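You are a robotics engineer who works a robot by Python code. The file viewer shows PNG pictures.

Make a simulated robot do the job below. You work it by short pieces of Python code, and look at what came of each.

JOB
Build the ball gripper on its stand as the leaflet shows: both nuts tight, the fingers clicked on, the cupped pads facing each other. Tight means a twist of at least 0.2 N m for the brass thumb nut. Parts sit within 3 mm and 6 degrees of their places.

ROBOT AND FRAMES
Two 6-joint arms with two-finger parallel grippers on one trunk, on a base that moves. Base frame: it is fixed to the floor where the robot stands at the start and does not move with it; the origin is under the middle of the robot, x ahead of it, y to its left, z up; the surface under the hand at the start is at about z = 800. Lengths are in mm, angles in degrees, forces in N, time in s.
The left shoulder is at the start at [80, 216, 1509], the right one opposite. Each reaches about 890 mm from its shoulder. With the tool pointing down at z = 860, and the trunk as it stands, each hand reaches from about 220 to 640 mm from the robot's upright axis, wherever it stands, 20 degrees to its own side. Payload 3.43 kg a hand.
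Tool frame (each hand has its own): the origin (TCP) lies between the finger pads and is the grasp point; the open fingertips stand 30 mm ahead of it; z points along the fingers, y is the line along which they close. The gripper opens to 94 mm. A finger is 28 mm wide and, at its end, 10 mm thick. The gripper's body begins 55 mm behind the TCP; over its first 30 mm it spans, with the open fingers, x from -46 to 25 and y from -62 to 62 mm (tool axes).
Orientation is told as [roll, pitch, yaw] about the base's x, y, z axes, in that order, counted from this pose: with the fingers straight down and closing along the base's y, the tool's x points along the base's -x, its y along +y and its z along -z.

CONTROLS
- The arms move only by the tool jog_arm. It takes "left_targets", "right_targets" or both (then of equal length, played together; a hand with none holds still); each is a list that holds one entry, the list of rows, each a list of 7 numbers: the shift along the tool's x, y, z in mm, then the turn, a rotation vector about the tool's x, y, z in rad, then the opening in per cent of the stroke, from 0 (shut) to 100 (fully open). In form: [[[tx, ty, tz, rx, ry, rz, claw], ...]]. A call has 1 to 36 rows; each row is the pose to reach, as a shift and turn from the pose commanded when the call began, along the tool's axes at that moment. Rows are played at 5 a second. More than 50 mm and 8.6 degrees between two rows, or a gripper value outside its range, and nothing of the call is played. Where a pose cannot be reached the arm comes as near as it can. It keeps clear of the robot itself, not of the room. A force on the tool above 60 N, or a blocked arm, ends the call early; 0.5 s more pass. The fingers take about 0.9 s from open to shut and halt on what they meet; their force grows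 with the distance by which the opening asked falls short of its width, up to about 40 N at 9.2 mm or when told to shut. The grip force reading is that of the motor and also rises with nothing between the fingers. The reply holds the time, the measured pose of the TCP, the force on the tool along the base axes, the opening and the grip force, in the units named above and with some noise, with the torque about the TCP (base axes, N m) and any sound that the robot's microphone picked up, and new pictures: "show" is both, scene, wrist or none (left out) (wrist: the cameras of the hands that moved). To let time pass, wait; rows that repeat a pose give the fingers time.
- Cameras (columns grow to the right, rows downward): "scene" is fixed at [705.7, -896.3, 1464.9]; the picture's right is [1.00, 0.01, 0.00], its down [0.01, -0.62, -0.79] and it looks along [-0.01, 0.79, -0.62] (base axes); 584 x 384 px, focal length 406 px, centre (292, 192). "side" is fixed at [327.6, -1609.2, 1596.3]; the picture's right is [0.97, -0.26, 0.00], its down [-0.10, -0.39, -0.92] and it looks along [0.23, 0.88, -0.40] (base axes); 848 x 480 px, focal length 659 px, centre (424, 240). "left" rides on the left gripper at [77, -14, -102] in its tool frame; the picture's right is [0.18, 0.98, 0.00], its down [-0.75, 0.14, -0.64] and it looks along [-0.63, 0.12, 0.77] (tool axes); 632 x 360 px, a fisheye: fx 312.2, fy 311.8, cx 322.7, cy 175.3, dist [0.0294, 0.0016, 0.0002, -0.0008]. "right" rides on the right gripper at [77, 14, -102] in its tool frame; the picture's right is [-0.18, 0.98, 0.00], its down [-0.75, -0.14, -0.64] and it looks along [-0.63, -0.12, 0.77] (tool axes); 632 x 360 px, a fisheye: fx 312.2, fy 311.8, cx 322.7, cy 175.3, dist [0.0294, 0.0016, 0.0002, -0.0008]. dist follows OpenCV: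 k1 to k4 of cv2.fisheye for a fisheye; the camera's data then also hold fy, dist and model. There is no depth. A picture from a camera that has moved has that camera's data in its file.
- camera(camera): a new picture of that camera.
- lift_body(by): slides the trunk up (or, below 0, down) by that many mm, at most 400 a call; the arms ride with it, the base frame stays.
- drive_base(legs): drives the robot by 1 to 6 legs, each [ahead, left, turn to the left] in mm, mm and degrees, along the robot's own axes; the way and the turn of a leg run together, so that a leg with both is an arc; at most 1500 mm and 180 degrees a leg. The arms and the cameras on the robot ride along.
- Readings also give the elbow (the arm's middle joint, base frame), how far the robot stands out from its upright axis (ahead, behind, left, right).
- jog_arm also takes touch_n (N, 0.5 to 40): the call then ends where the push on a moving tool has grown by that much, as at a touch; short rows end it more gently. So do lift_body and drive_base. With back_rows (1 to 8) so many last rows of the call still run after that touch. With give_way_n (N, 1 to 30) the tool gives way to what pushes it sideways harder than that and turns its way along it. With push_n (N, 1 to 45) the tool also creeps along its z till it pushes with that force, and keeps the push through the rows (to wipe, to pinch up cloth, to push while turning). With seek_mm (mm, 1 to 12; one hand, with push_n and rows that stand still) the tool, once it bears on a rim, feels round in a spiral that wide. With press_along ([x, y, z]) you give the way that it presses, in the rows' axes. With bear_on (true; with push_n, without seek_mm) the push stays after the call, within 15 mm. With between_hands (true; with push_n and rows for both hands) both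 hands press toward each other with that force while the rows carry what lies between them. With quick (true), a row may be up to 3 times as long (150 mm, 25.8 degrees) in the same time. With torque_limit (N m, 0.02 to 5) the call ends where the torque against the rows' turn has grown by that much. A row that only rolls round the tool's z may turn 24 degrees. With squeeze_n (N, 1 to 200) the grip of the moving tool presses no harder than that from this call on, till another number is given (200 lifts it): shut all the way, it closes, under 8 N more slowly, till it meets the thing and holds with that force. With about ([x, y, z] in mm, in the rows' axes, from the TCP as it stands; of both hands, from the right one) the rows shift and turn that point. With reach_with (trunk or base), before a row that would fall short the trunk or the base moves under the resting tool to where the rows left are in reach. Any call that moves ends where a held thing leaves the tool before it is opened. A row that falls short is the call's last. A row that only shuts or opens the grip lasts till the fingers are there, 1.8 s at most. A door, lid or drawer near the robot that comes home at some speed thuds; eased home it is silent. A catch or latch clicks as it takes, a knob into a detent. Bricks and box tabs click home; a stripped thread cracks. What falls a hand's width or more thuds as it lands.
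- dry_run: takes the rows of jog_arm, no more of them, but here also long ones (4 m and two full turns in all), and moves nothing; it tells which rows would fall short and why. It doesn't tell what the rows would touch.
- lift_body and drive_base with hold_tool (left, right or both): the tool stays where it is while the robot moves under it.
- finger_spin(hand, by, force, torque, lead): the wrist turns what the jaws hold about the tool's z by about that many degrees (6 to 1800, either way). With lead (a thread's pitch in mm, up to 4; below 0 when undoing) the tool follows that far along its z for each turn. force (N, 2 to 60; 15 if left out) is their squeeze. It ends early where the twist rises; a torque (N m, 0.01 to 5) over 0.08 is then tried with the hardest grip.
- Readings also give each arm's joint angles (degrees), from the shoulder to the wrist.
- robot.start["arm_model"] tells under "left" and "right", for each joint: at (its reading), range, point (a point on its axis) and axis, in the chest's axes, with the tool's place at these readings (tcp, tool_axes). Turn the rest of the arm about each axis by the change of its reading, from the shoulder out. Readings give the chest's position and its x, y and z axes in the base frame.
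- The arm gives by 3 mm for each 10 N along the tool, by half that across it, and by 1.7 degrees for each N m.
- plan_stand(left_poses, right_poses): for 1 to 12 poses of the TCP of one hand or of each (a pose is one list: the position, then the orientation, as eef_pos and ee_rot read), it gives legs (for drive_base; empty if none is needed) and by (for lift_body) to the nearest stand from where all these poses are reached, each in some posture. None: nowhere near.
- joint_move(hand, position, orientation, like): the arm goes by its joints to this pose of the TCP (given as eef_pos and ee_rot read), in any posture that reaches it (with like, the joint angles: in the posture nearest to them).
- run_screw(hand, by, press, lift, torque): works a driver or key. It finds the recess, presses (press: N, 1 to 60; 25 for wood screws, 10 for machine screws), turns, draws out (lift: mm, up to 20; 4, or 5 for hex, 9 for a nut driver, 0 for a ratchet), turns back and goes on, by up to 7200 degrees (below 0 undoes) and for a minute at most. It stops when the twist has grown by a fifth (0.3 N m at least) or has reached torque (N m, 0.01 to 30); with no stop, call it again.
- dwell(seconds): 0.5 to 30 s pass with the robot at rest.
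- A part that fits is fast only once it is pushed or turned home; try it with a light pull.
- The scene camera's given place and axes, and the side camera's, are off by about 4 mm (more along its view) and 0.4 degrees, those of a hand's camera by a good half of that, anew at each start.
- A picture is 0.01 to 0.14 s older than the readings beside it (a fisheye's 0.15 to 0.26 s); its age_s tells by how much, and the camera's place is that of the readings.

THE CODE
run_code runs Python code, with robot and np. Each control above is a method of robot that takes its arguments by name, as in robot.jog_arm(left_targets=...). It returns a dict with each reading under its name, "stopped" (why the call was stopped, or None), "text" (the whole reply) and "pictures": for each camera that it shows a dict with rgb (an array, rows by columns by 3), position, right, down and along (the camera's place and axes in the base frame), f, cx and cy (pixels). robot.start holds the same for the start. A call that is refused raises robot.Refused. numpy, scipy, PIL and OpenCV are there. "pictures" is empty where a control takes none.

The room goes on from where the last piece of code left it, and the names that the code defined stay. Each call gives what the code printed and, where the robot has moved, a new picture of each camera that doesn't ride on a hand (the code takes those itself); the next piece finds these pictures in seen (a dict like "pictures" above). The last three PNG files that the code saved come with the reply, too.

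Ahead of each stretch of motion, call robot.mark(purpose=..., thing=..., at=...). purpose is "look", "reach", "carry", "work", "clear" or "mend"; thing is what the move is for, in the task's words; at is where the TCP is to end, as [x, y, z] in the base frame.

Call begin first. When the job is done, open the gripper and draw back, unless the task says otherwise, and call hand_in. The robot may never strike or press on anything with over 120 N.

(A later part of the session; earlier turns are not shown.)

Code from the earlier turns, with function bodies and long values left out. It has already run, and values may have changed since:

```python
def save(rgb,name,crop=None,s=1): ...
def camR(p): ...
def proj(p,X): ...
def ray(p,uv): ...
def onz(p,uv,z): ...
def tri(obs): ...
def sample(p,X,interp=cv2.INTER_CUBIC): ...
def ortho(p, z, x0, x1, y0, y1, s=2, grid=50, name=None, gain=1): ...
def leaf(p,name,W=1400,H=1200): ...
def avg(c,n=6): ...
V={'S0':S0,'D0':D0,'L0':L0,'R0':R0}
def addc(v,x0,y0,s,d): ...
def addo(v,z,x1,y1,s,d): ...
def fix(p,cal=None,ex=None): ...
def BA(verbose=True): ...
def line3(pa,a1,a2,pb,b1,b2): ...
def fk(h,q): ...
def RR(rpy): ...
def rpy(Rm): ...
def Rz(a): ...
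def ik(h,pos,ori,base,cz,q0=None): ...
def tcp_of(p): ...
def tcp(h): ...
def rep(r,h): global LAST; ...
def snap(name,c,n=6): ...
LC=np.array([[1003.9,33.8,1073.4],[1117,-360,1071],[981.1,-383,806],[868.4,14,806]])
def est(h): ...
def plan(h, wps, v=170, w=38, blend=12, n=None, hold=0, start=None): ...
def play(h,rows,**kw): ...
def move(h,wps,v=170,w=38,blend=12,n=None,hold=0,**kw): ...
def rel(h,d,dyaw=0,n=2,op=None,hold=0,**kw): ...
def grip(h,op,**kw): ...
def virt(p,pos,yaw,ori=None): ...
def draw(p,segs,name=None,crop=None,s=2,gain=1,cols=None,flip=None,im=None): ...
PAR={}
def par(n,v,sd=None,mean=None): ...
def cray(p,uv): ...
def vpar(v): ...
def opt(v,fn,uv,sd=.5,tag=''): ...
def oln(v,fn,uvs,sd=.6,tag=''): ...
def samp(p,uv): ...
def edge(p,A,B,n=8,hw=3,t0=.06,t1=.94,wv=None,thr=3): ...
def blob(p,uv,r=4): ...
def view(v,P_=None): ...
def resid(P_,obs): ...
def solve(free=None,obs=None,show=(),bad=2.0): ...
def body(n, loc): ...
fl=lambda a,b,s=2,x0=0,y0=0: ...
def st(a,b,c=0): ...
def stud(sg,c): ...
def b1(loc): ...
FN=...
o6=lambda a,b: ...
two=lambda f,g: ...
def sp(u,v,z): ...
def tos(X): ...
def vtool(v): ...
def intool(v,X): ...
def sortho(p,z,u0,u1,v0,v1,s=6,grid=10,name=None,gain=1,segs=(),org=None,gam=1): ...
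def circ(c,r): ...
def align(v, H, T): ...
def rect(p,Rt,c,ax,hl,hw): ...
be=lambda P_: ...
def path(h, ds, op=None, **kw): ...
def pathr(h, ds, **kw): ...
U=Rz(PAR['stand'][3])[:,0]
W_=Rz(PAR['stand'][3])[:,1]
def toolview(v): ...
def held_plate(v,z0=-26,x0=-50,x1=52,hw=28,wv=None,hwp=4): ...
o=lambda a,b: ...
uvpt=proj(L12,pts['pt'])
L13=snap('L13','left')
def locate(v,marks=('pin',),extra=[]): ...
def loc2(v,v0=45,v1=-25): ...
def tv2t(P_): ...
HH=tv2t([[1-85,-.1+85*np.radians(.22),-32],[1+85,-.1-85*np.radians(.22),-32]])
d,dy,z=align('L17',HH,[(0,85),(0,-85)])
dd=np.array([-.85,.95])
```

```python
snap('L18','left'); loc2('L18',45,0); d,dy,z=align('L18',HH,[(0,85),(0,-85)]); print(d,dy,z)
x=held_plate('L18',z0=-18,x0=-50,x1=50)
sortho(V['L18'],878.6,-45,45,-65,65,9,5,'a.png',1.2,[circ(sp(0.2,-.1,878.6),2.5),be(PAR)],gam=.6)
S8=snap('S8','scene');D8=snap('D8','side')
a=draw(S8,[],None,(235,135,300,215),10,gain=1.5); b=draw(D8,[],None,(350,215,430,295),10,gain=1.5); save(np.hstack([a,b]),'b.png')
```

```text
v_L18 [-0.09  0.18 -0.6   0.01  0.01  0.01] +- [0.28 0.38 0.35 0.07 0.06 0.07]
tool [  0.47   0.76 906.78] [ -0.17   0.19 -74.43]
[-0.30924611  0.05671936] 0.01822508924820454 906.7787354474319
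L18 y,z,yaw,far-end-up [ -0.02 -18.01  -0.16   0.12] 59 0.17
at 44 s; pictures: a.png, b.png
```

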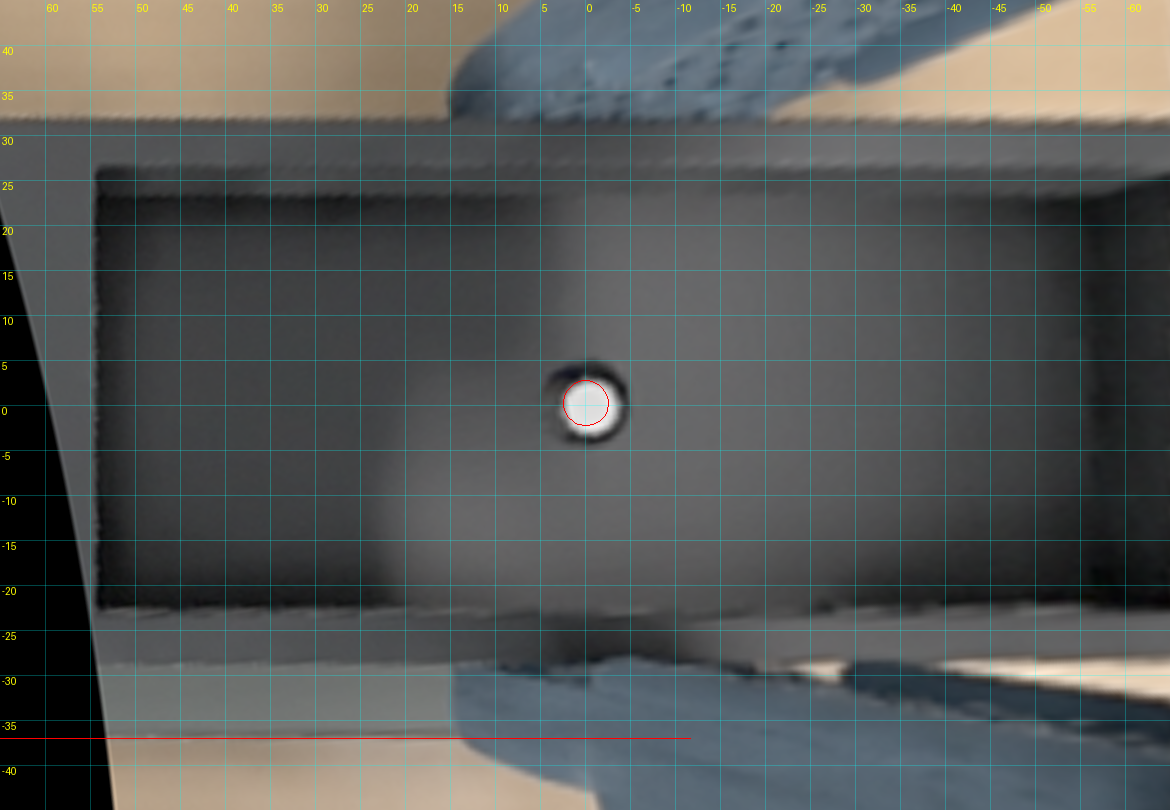

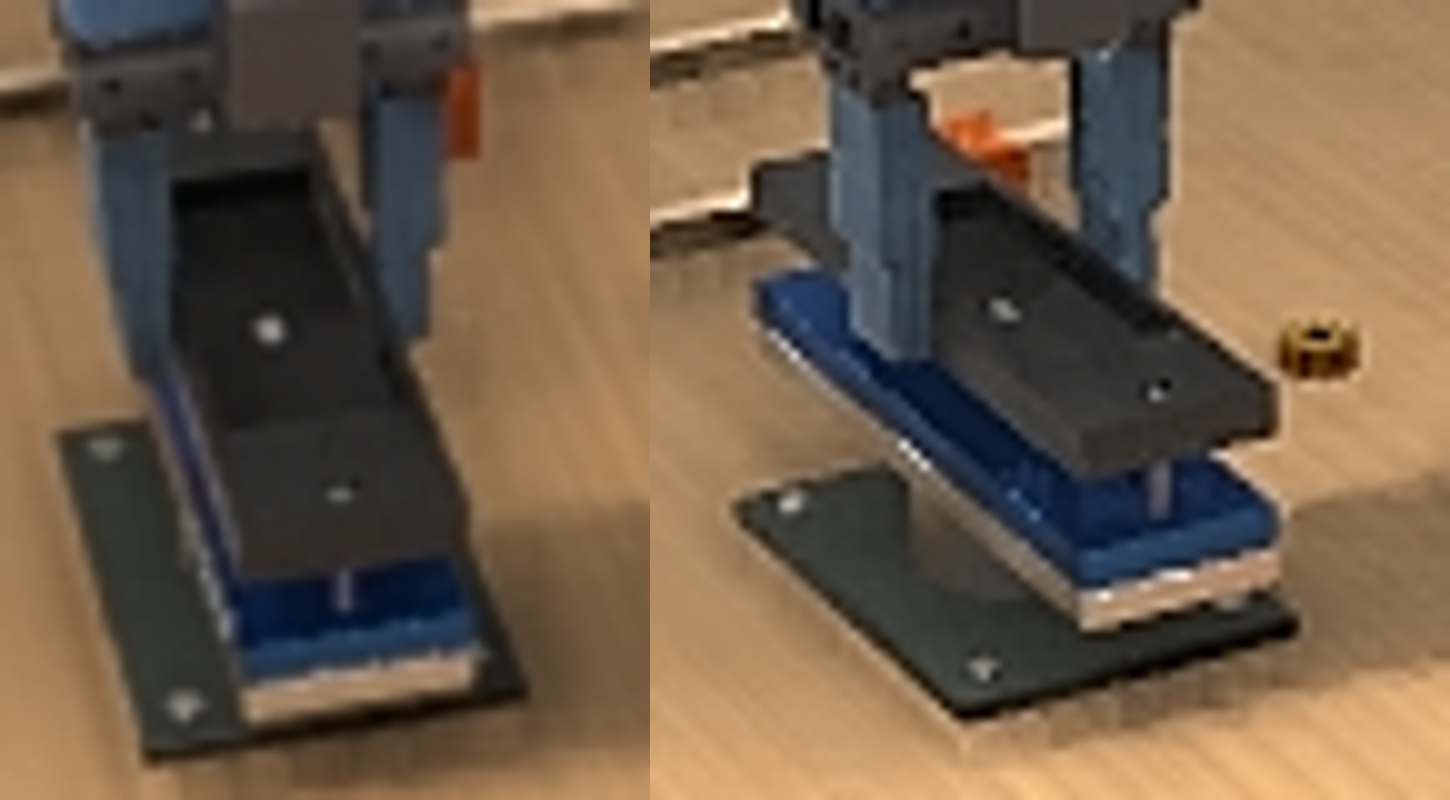

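```python
dd=-.55*U[:2]-.05*W_[:2]
r=path('left',[[*dd,-k,0.0] for k in [-.4,0,1.5,4,7.5,11,14.5,17,19,20.5,22,23.5,25,26.5]],touch_n=8)
```

```text
t=47.2 stop=stopped in row 14 (left hand): the force on the tool changed by as much as was asked; the commanded pose now lies on the row's line, as far along as the tool got tcp=[626.04 -55.33 887.74] rpy=[ -0.19   0.01 -74.5 ] read=[627.5, -55.5, 887.7] [-0.3, 0.1, -74.5] F=[1.8, -0.5, -1.5] T=[0.0, -0.01, 0.03] w=55.9 g=39.7 q=[-46.2, -1.2, 0.0, 88.5, 0.1, -87.4, -44.3] chest=[311.5, -110.3, 1507.5]
    left joints allow a turn about the tool's z of : [120.0, -210.0]
    stopped in row 14 (left hand) : the force on the tool changed by as much as was asked; the commanded pose now lies on the row's line, as far along as the tool got
at 47 s; pictures: scene, side
```

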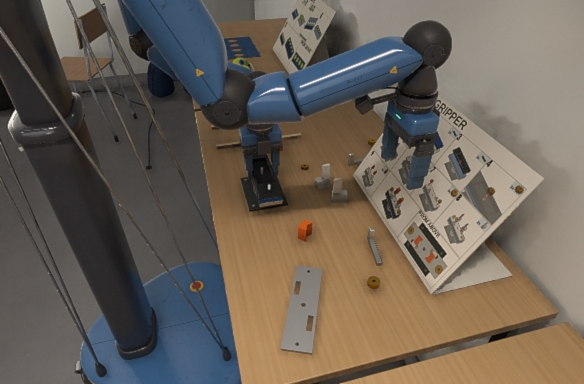

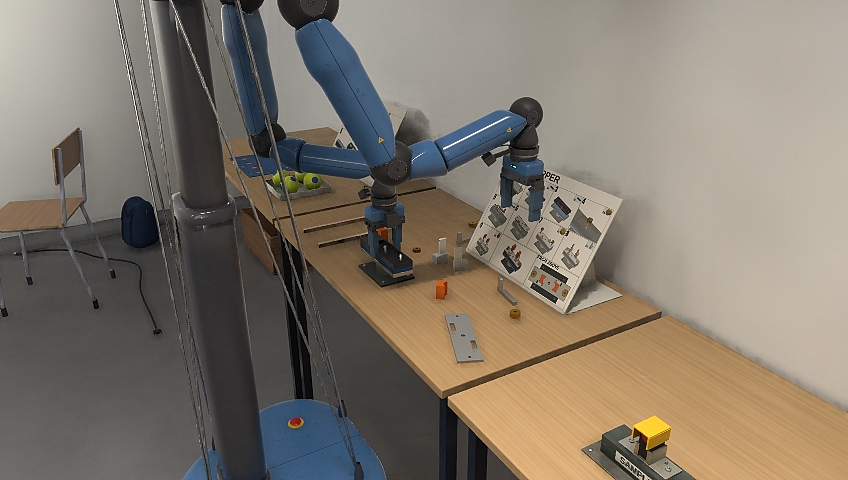

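```python
robot.mark(purpose='clear',thing='black housing',at=list(map(float,sp(0,1,935))))
grip('left',68)
robot.mark(purpose='reach',thing='brass pinion',at=[738.5,55.3,832])
p,_=est('left')
move('left',[[p[0],p[1],938,-74.5,68],[*sp(85,45,935),-20,55],[738.5,55.3,866,10.9,42]],v=170,w=40,blend=14,hold=2)
L19=snap('L19','left')
a=sortho(L19,808.8,-30,30,-30,30,14,5,'a.png',1.4,org=[738.5,55.3,10.9])
a=sortho(V['R1'],809,-20,20,-60,60,12,5,None,1.1,org=[890,-265,4]); b=sortho(V['L2'],809,-20,20,-60,60,12,5,None,1.3,org=[903,95,113]); c=sortho(V['L6'],809,-20,20,-60,60,12,5,None,1.3,org=[903,95,113])
save(np.vstack([a,b,c]),'b.png')
draw(L19,[],'c.png',gain=1.3)
```

```text
t=48.0 stop=None tcp=[625.6  -55.5  887.47] rpy=[ -0.15   0.07 -74.48] read=[627.1, -55.7, 887.5] [-0.3, 0.1, -74.4] F=[-0.7, 0.7, 0.1] T=[0.0, 0.0, 0.03] w=68.0 g=0.1 q=[-46.2, -1.2, 0.0, 88.4, 0.1, -87.3, -44.2] chest=[311.7, -111.9, 1508.6]
    left_mean force : [0.08, 0.04, -0.44]
    right_mean force : [0.0, 0.31, -0.28]
    left joints allow a turn about the tool's z of : [120.0, -210.0]
t=51.5 stop=None tcp=[737.49  57.17 866.65] rpy=[-0.06  0.02 11.2 ] read=[737.5, 56.7, 865.5] [-0.1, 0.1, 11.2] F=[0.2, 0.5, 0.4] T=[0.01, 0.01, 0.01] w=41.8 g=0.1 q=[-24.6, 11.3, 0.0, 69.2, 0.1, -80.5, 19.7] chest=[311.7, -111.8, 1508.6]
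    left_mean force : [0.43, 0.02, 0.37]
    right_mean force : [0.12, 0.11, 0.06]
    left joints allow a turn about the tool's z of : [190.0, -150.0]
at 52 s; pictures: scene, side, a.png, b.png, c.png
```

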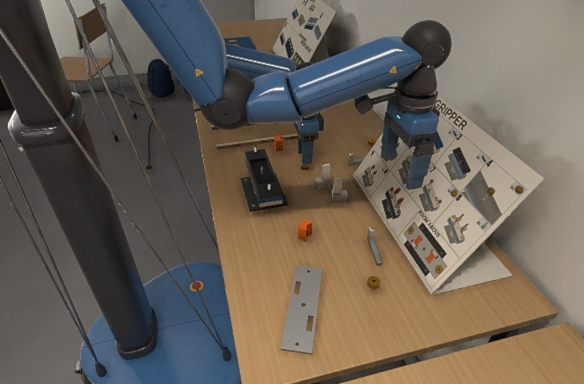

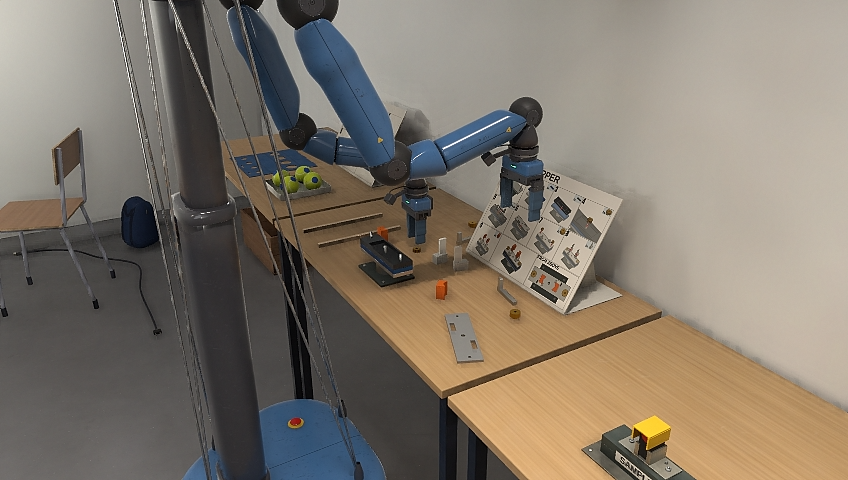

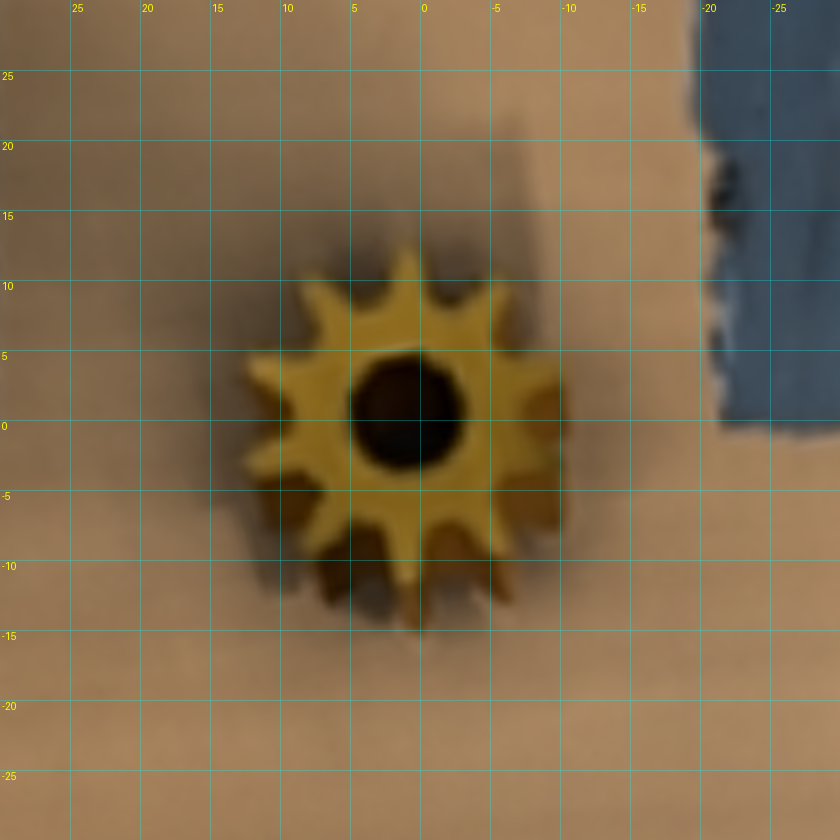

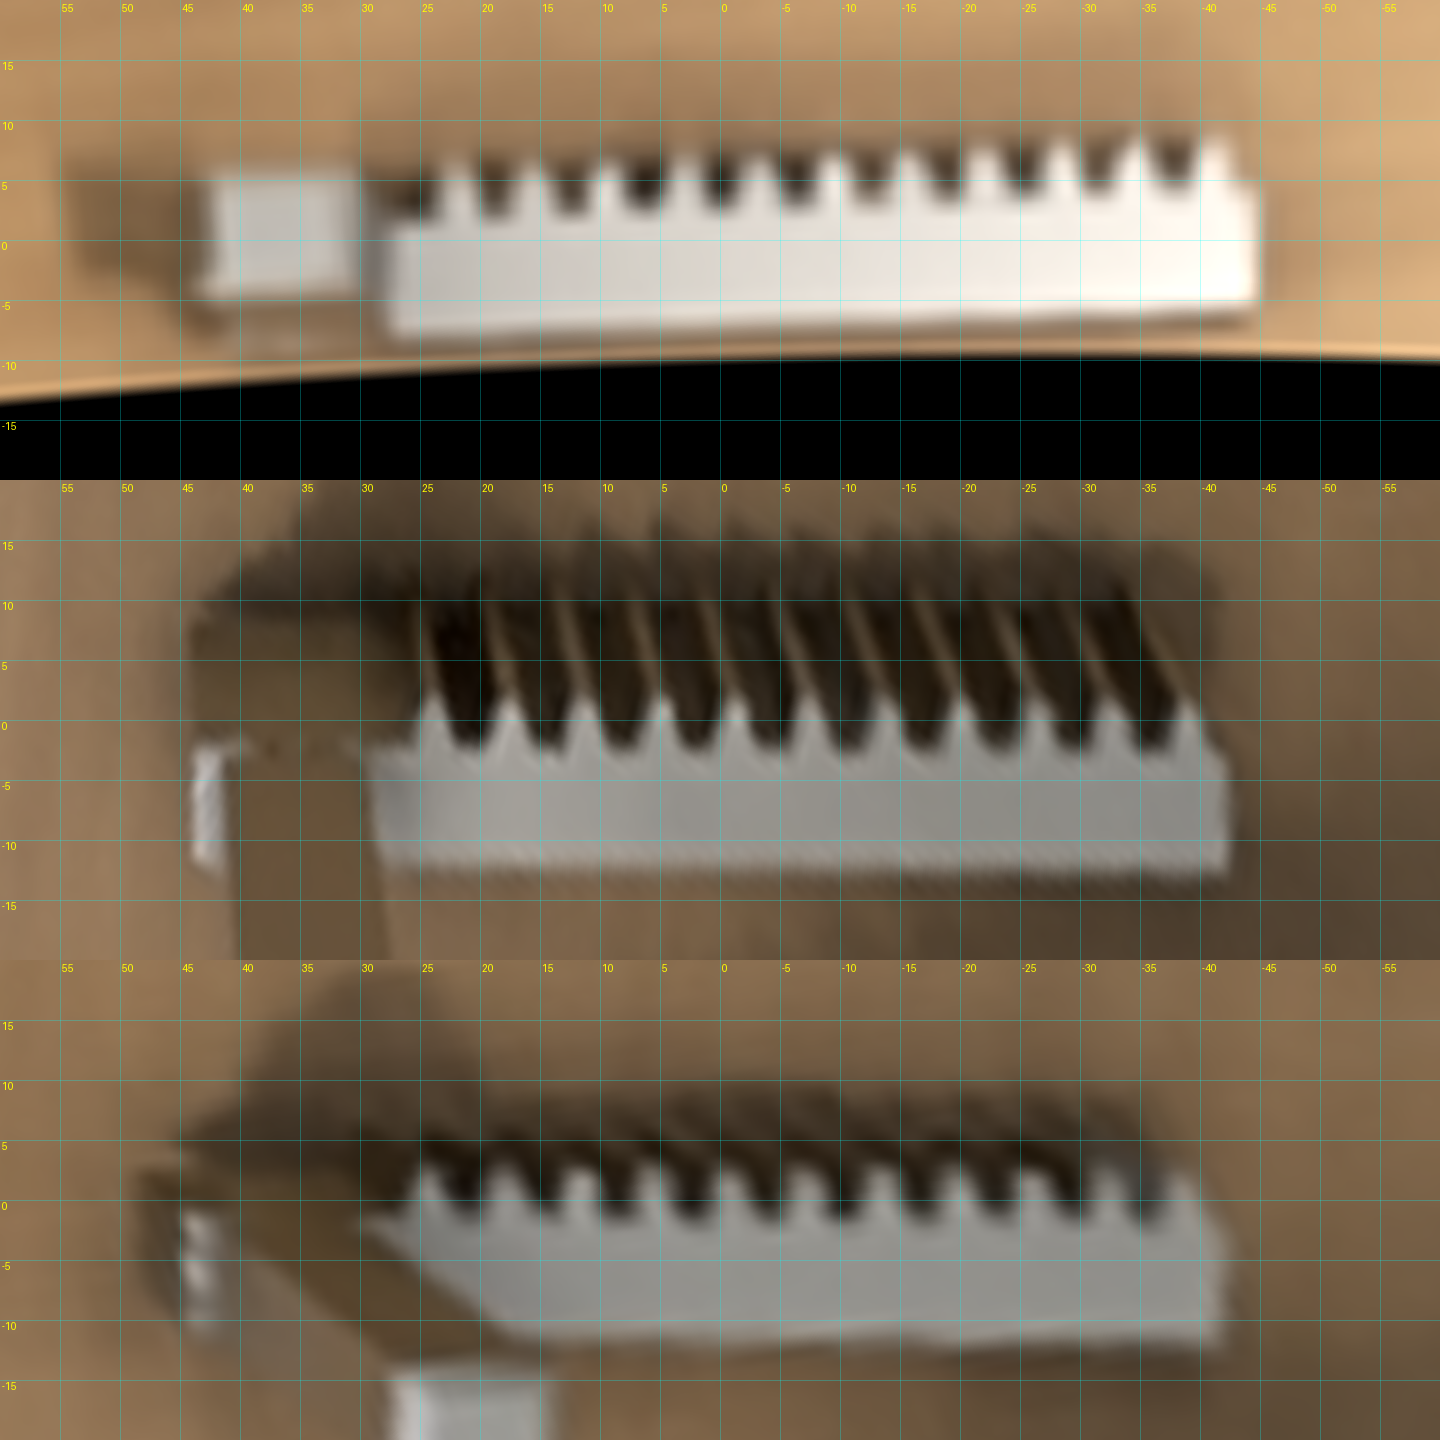

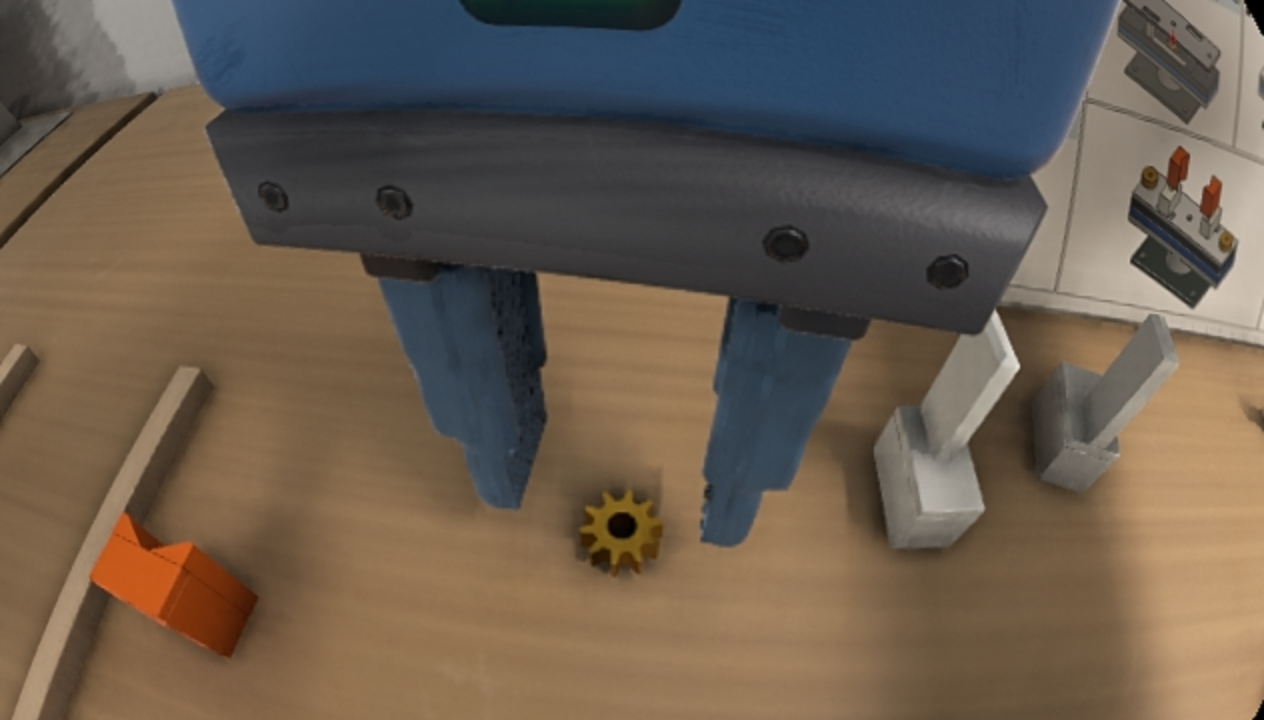

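```python
def leafc(p,u0,u1,v0,v1,s=3):
    u,v=np.meshgrid((u0+(np.arange((u1-u0)*s)+.5)/s)/1400,(v0+(np.arange((v1-v0)*s)+.5)/s)/1200)
    X=((1-u)*(1-v))[...,None]*LC[0]+(u*(1-v))[...,None]*LC[1]+(u*v)[...,None]*LC[2]+((1-u)*v)[...,None]*LC[3]
    return sample(p,X)
R2=snap('R2','right',12)
a=leafc(R2,870,1380,910,1130); b=leafc(V['S0'],870,1380,910,1130)
save(np.vstack([a,b]),'a.png')
save(np.hstack([leafc(V['L12'],10,360,470,820,2),leafc(V['L7'],10,360,470,820,2)]),'b.png')
sortho(V['R0'],805,-40,40,-105,105,7,5,'c.png',1,org=[*PAR['cover0'][:2],PAR['cover0'][3]-90])
```

```text
at 52 s; pictures: a.png, b.png, c.png
```

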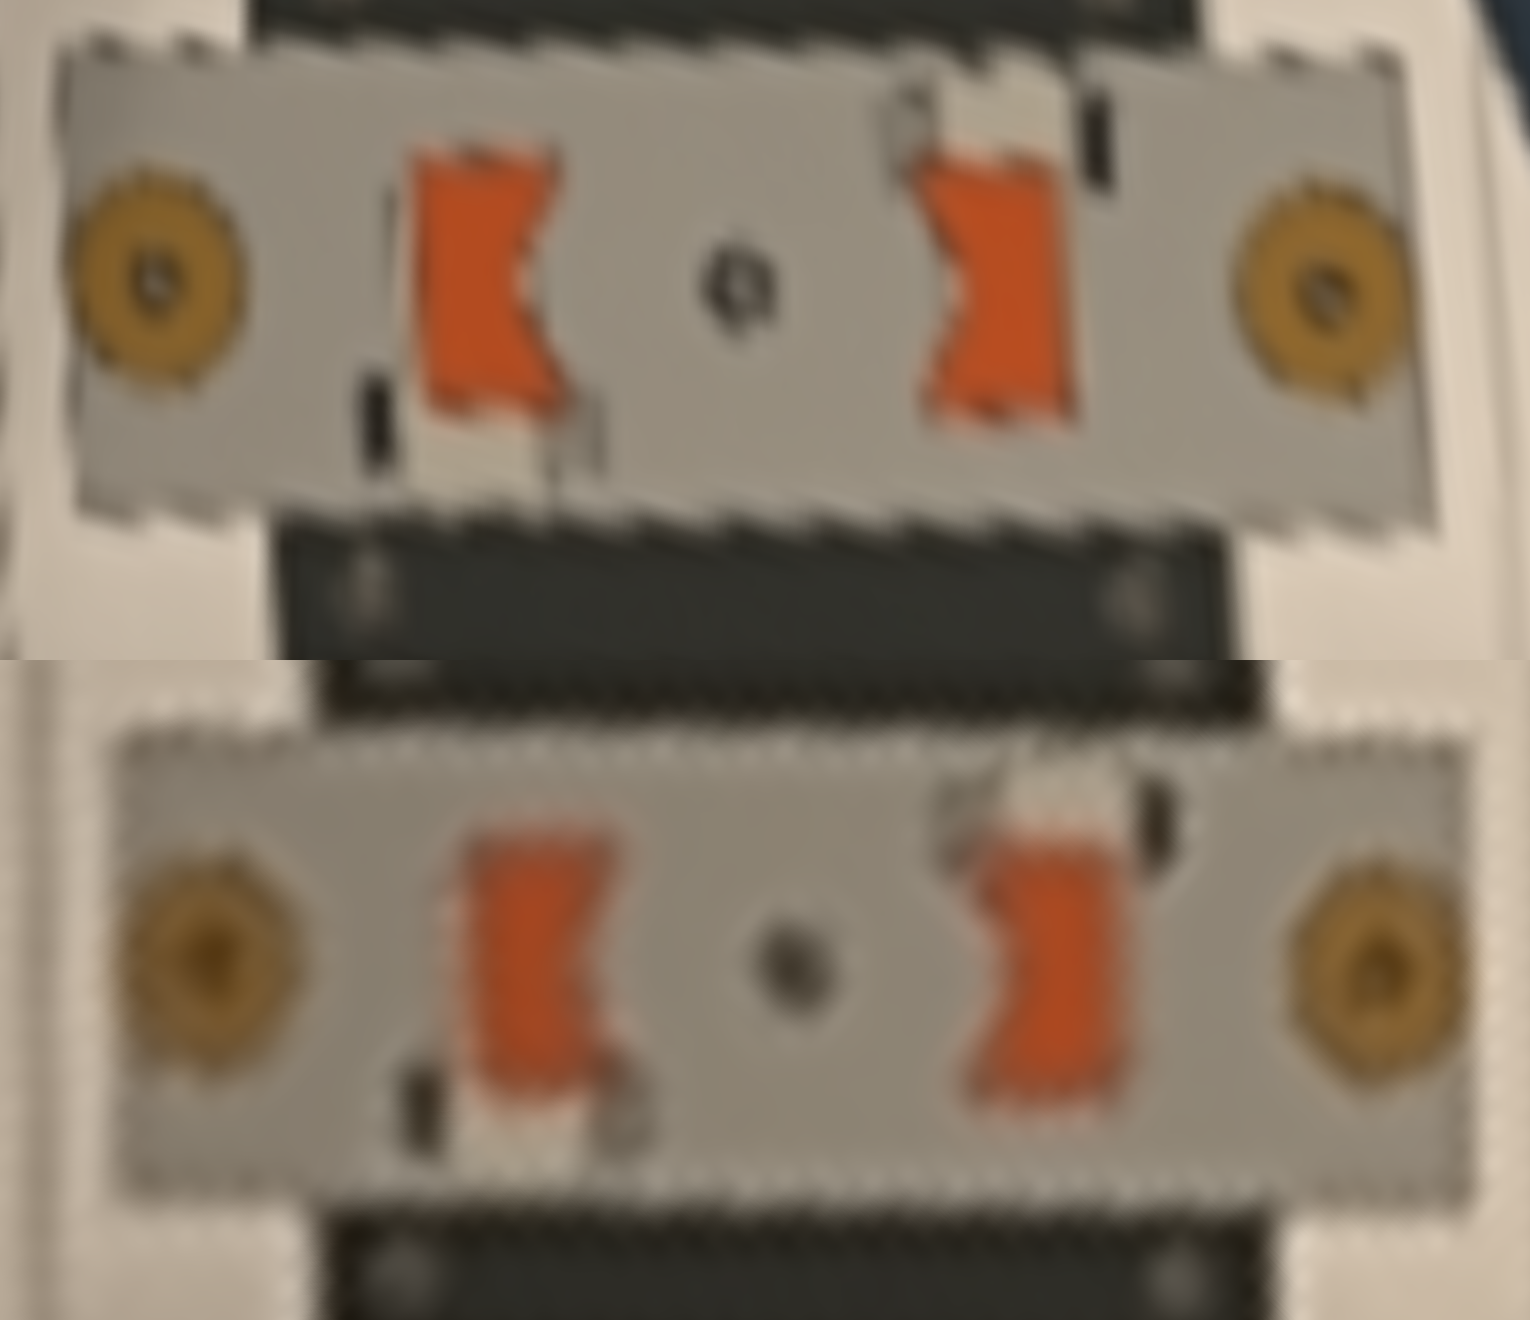

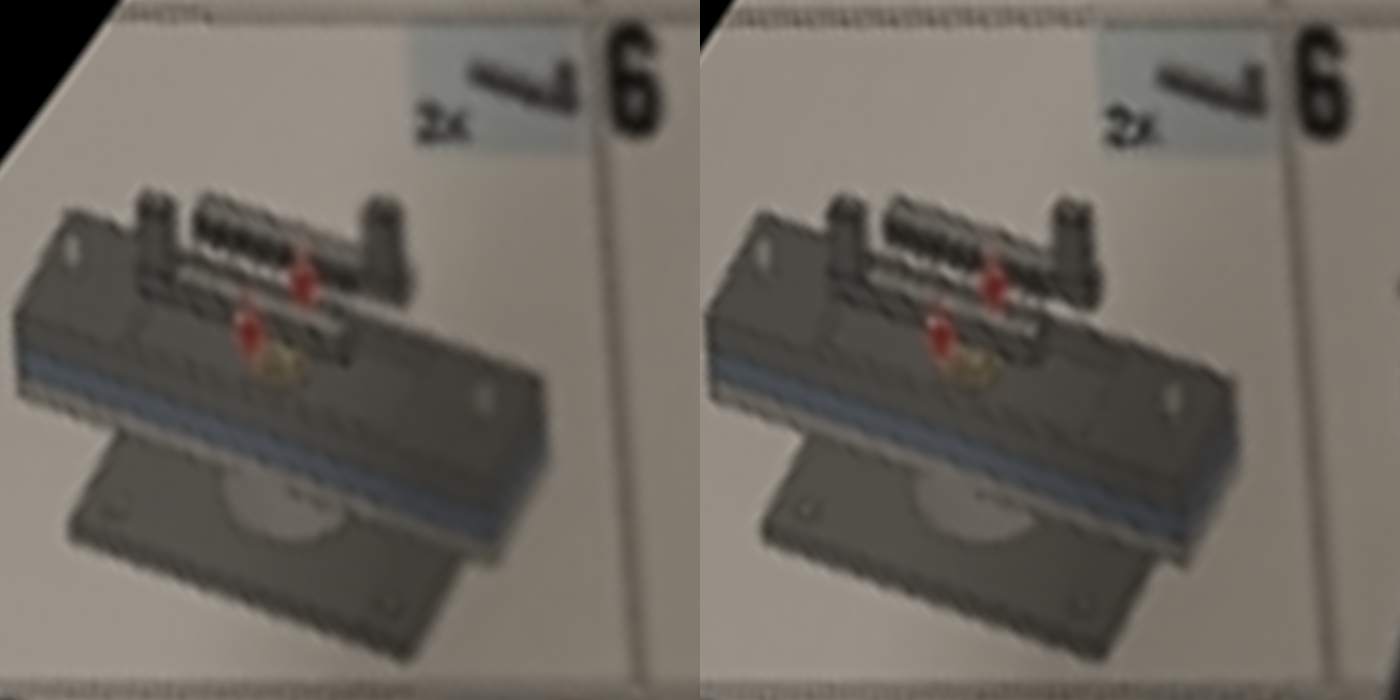

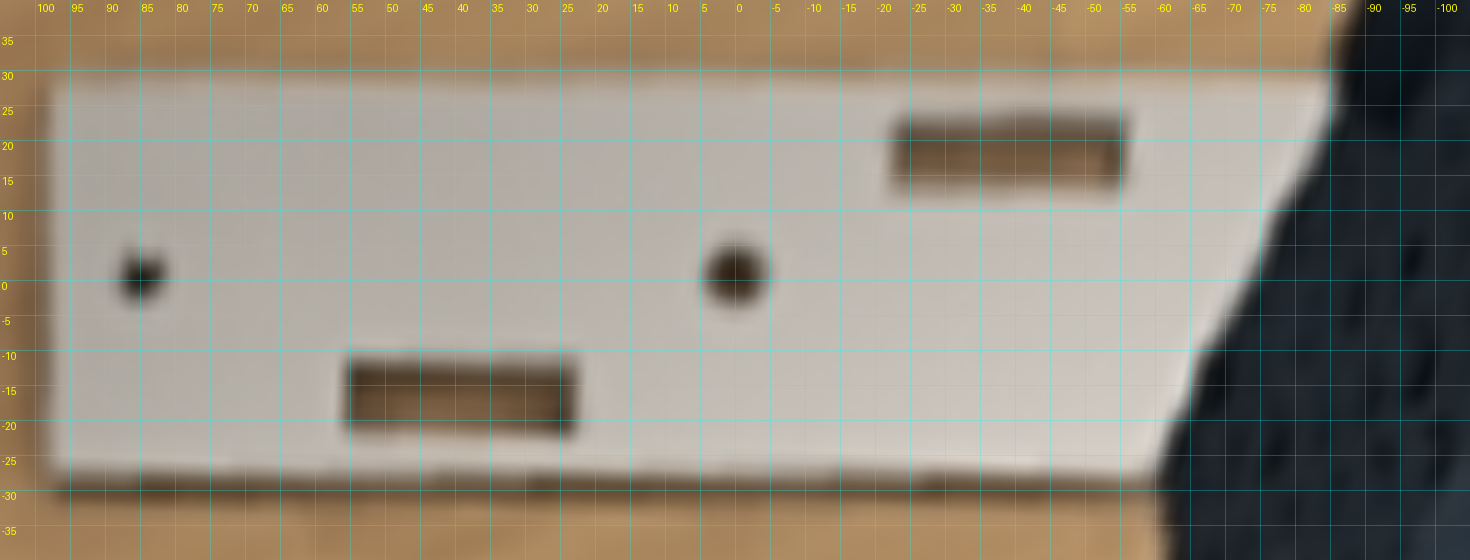

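```python
move('left',[[738.7,55.8,850,10.9,40],[738.7,55.8,831.8,10.9,36]],v=70,blend=4)
grip('left',0)
L20=snap('L20','left')
def tortho(v,z,x0,x1,y0,y1,s,name=None,gain=1.3,gam=.8,segs=(),grid=5):
    return sortho(toolview(v),z,x0,x1,y0,y1,s,grid,name,gain,segs,org=[0,0,0],gam=gam)
tortho('L20',-23,-25,25,-25,25,16,'a.png')
```

```text
t=52.8 stop=None tcp=[739.47  55.79 831.11] rpy=[ 0.12  0.24 10.55] read=[738.5, 55.5, 831.9] [0.0, 0.0, 10.6] F=[-0.6, 0.2, 0.3] T=[-0.01, -0.01, -0.02] w=36.8 g=0.1 q=[-24.7, 13.9, 0.0, 59.1, 0.1, -73.1, 19.3] chest=[311.7, -111.8, 1508.6]
    left joints allow a turn about the tool's z of : [190.0, -150.0]
t=53.5 stop=None tcp=[739.8   55.87 830.72] rpy=[ 0.11  0.23 10.55] read=[738.8, 55.5, 831.6] [0.0, 0.0, 10.6] F=[0.5, 0.0, 0.3] T=[0.02, 0.0, -0.01] w=21.5 g=40.0 q=[-24.7, 13.9, 0.0, 59.0, 0.1, -73.0, 19.3] chest=[311.7, -111.8, 1508.6]
    left_mean force : [-0.13, -0.04, 0.0]
    right_mean force : [0.14, 0.25, 0.04]
    left joints allow a turn about the tool's z of : [190.0, -150.0]
at 54 s; pictures: scene, side, a.png
```

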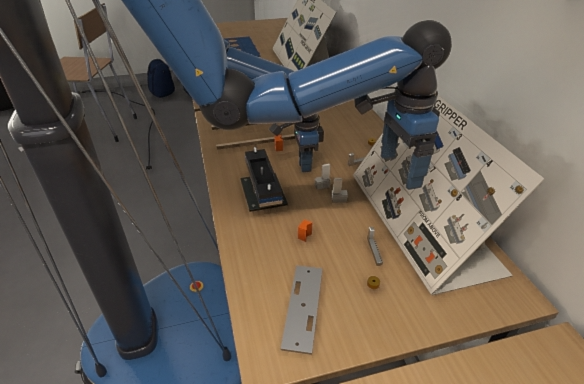

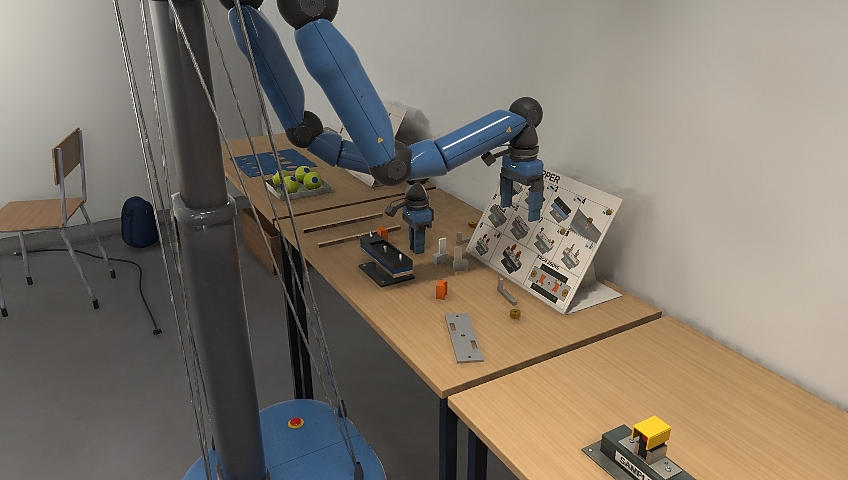

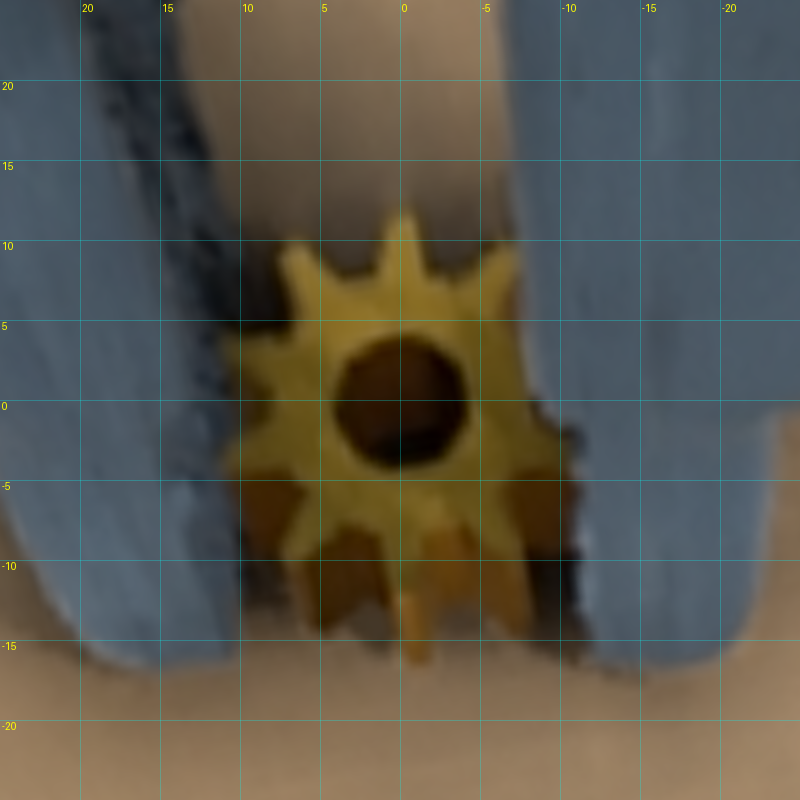

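```python
robot.mark(purpose='carry',thing='brass pinion',at=list(map(float,sp(0,0,891))))
move('left',[[737,54,900,11,0],[*sp(50,28,950),15,0],[*sp(0.2,-.1,944),15.3,0]],v=170,blend=20,hold=2)
L21=snap('L21','left')
zt=PAR['stand'][2]+PAR['sdim'][2]
def box(u0,u1,v0,v1,z): return [sp(u0,v0,z),sp(u1,v0,z),sp(u1,v1,z),sp(u0,v1,z),sp(u0,v0,z)]
HS=[circ(sp(0,85,zt),2.2),circ(sp(0,-85,zt),2.2),circ(sp(0,0,878.6),2.7),box(-28,28,-98,98,868.5),box(-22.75,22.75,-56.2,56.2,868.5)]
sortho(L21,868.5,-45,45,-110,110,7,10,'a.png',1.1,HS,gam=.6)
```

```text
t=56.0 stop=None tcp=[626.96 -54.21 943.76] rpy=[ 0.2  -0.3  15.36] read=[627.3, -54.8, 943.9] [0.2, -0.3, 15.2] F=[-0.4, 0.3, -0.8] T=[-0.02, 0.0, -0.02] w=21.5 g=40.0 q=[-46.5, -1.9, 0.0, 99.2, -0.4, -97.3, 45.7] chest=[311.8, -111.8, 1508.6]
    left_mean force : [-0.52, -0.09, 0.19]
    right_mean force : [0.13, -0.37, -0.27]
    left joints allow a turn about the tool's z of : [210.0, -120.0]
at 56 s; pictures: scene, side, a.png
```

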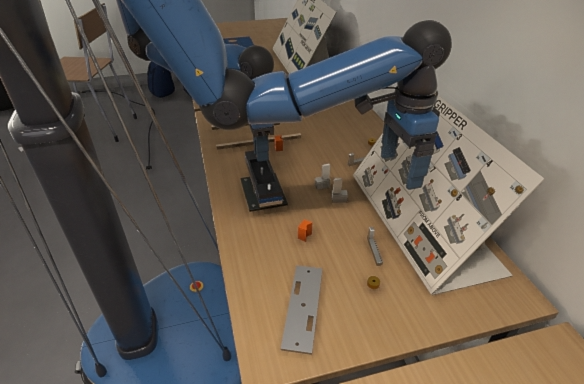

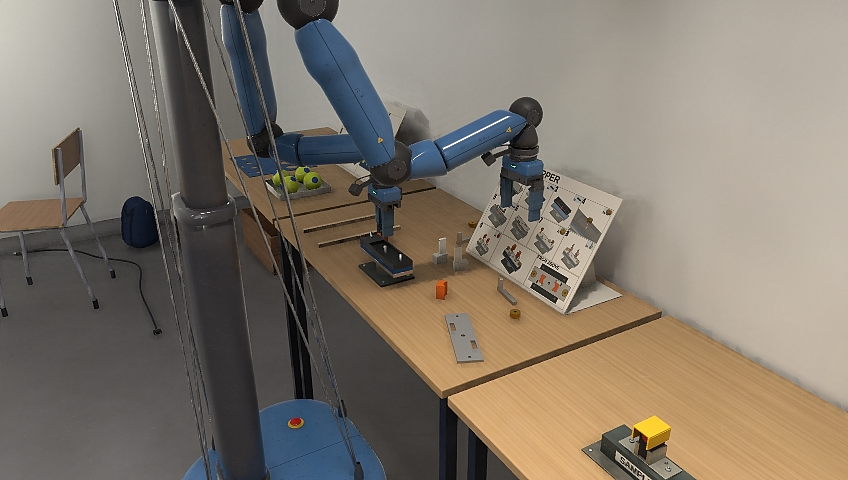

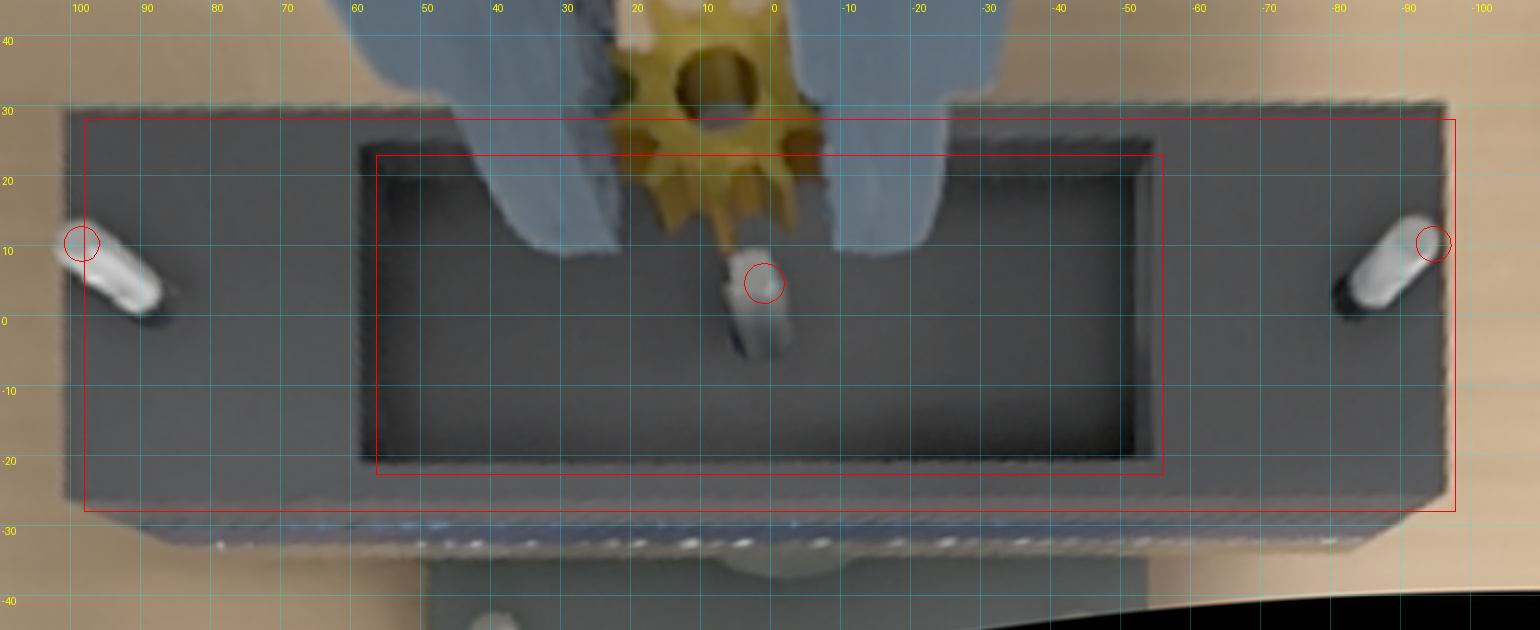

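```python
o=lambda a,b:sp(45-b/7,110-a/7,868.5)
par('hous2',[626.5,-56,868.5,15.4],[2,2,3,.4]); par('pock',[22.75,56.2],[1,1]); par('pint',[626.6,-55.9,878.6],[2,2,2]); FN['pint']=lambda P_:P_['pint']
def hb(n,a,b,inner=False): return lambda P_: P_[n][:3]+Rz(P_[n][3]-(90 if n=='hous0' else 0))@np.r_[np.array([a,b])*(P_['pock'] if inner else [28,98]),0]
def hedge(v,n,a,b,inner,A,B,k=8,hw=2,sd=.5): oln(v,two(hb(n,*a,inner),hb(n,*b,inner)),edge(V[v],A,B,k,hw,thr=1),sd,f'h{a}{b}{inner}')
opt('L21',stud(1,1),proj(L21,o(74,236)),.7,'Lt'); opt('L21',stud(-1,1),proj(L21,o(1421,231)),.7,'Rt'); opt('L21',FN['pint'],proj(L21,o(751,269)),.5,'pint')
hedge('L21','hous2',(1,1),(1,-1),0,o(65,108),o(440,106),6);hedge('L21','hous2',(1,1),(1,-1),0,o(960,104),o(1445,103),6)
hedge('L21','hous2',(1,1),(-1,1),0,o(63,108),o(64,200),2);hedge('L21','hous2',(1,1),(-1,1),0,o(63,300),o(64,497),4);hedge('L21','hous2',(1,-1),(-1,-1),0,o(1446,103),o(1447,492),6)
hedge('L21','hous2',(-1,1),(-1,-1),1,o(360,464),o(1153,460),8);hedge('L21','hous2',(1,1),(-1,1),1,o(359,144),o(360,464),6)
opt('L12',FN['pint'],uvpt,.4,'pint')
opt('L17',FN['pint'],proj(V['L17'],sp(0.1,-.25,878.6)),.4,'pint'); opt('L18',FN['pint'],proj(V['L18'],sp(-.15,-.55,878.6)),.4,'pint')
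opt('L19',FN['pin'],proj(L19,np.array([738.5,55.3,808.8])+Rz(10.9)@[.55,.9,0]),.4,'pin')
o13=lambda a,b:np.array([490.7,228,825])+Rz(15.5)@[55-b/6.5,110-a/6.5,0]
hedge('L13','hous0',(1,1),(1,-1),0,o13(340,176),o13(1340,181),8);hedge('L13','hous0',(-1,1),(-1,-1),0,o13(420,541),o13(1340,542),8)
hedge('L13','hous0',(1,-1),(-1,-1),1,o13(1080,212),o13(1080,508),5);hedge('L13','hous0',(1,1),(-1,1),1,o13(349,212),o13(349,275),3)
opt('L13',FN['hR'],proj(L13,o13(1269.5,360.5)),.4,'hR')
uvh=proj(toolview('L20'),[-.1,-.1,-23])
solve(show=('stand','sdim','cal_left','v_L21','v_L19','hous2','pock','pint','pin','hous0','blue2'))
ztop=PAR['pin'][2]-831.3; PH=onz(toolview('L20'),uvh,ztop); print(PH)
def align1(v,Htv,T):
    p,Rt=vtool(v); X=p+Rt@tv2t(Htv); print('held at',tos(X).round(2),'target',tos(T).round(2),'rpy',rpy(Rt).round(2)); return (np.array(T)-X)
print(align1('L21',PH-[0,0,9],PAR['pint']))
```

```text
cal_left [-0.33  1.24  0.58 -0.1   0.01 -0.13] +- [0.45 0.73 0.83 0.09 0.09 0.08]
stand [626.32 -55.01 843.86  15.4 ] +- [0.35 0.38 0.95 0.1 ]
sdim [27.62 97.61 45.53] +- [0.12 0.3  0.54]
hous0 [490.5  228.57 825.51 105.4 ] +- [0.47 0.52 1.12 0.12]
pin [738.05  55.99 809.49] +- [0.75 0.42 1.41]
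blue2 [626.72 -55.94 854.58  15.4 ] +- [0.43 0.97 1.2  0.12]
hous2 [625.87 -54.41 869.9   15.6 ] +- [0.44 0.45 1.03 0.13]
pock [22.63 56.12] +- [0.17 0.14]
pint [626.21 -54.6  879.4 ] +- [0.37 0.44 1.06]
v_L21 [-0.38 -0.6  -0.35  0.03 -0.02  0.02] +- [0.44 0.44 0.5  0.07 0.07 0.07]
v_L19 [-0.18  0.07  0.02 -0.   -0.01 -0.  ] +- [0.45 0.44 0.59 0.07 0.07 0.07]
  off D0 hR [-0.5 -0.8 -0.1]
[ -1.46699679  -0.12817497 -21.80796395]
held at [ -1.13   0.02 912.79] target [  0.     0.42 879.4 ] rpy [ 0.19 -0.28 15.33]
[  0.98569935   0.68954254 -33.39285029]
at 56 s; pictures: none, as the robot has not moved
```

```python
dd=.8*U[:2]+.4*W_[:2]
path('left',[[*(dd*min(1,k/15)),-k,0.0] for k in [4,13,23,28,29]])
r=path('left',[[0,0,-k,0.0] for k in [2,4,6,9,13,17,20,22.5,24,25.5,27,28.5,30]],touch_n=5)
L22=snap('L22','left')
zt=PAR['stand'][2]+PAR['sdim'][2]
def hbox(inner): return [hb('hous2',a,b,inner)(PAR) for a,b in[(1,1),(1,-1),(-1,-1),(-1,1),(1,1)]]
def HSf(): return [circ(stud(1,1)(PAR),2.2),circ(stud(-1,1)(PAR),2.2),circ(PAR['pint'],2.7),hbox(0),hbox(1)]
sortho(L22,869.5,-45,45,-110,110,7,10,'a.png',1.1,HSf(),gam=.6)
```

```text
t=57.3 stop=None tcp=[627.82 -56.9  915.37] rpy=[ 0.17 -0.24 15.28] read=[626.3, -58.0, 914.1] [0.3, -0.3, 15.2] F=[0.0, 0.6, 0.1] T=[-0.02, 0.0, 0.0] w=21.5 g=40.3 q=[-46.7, -1.5, 0.0, 93.7, -0.4, -92.2, 46.0] chest=[311.7, -111.9, 1508.6]
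    left joints allow a turn about the tool's z of : [210.0, -120.0]
t=59.9 stop=stopped in row 11 (left hand): the force on the tool changed by as much as was asked; the commanded pose now lies on the row's line, as far along as the tool got tcp=[626.29 -55.63 892.57] rpy=[ 0.24 -0.23 15.25] read=[626.5, -56.5, 892.8] [0.3, -0.2, 15.2] F=[-0.1, 0.8, 1.1] T=[-0.01, -0.01, 0.01] w=21.5 g=40.4 q=[-46.5, -1.1, 0.0, 89.2, -0.4, -88.1, 45.8] chest=[311.5, -112.0, 1508.6]
    left joints allow a turn about the tool's z of : [210.0, -120.0]
    stopped in row 11 (left hand) : the force on the tool changed by as much as was asked; the commanded pose now lies on the row's line, as far along as the tool got
at 60 s; pictures: scene, side, a.png
```

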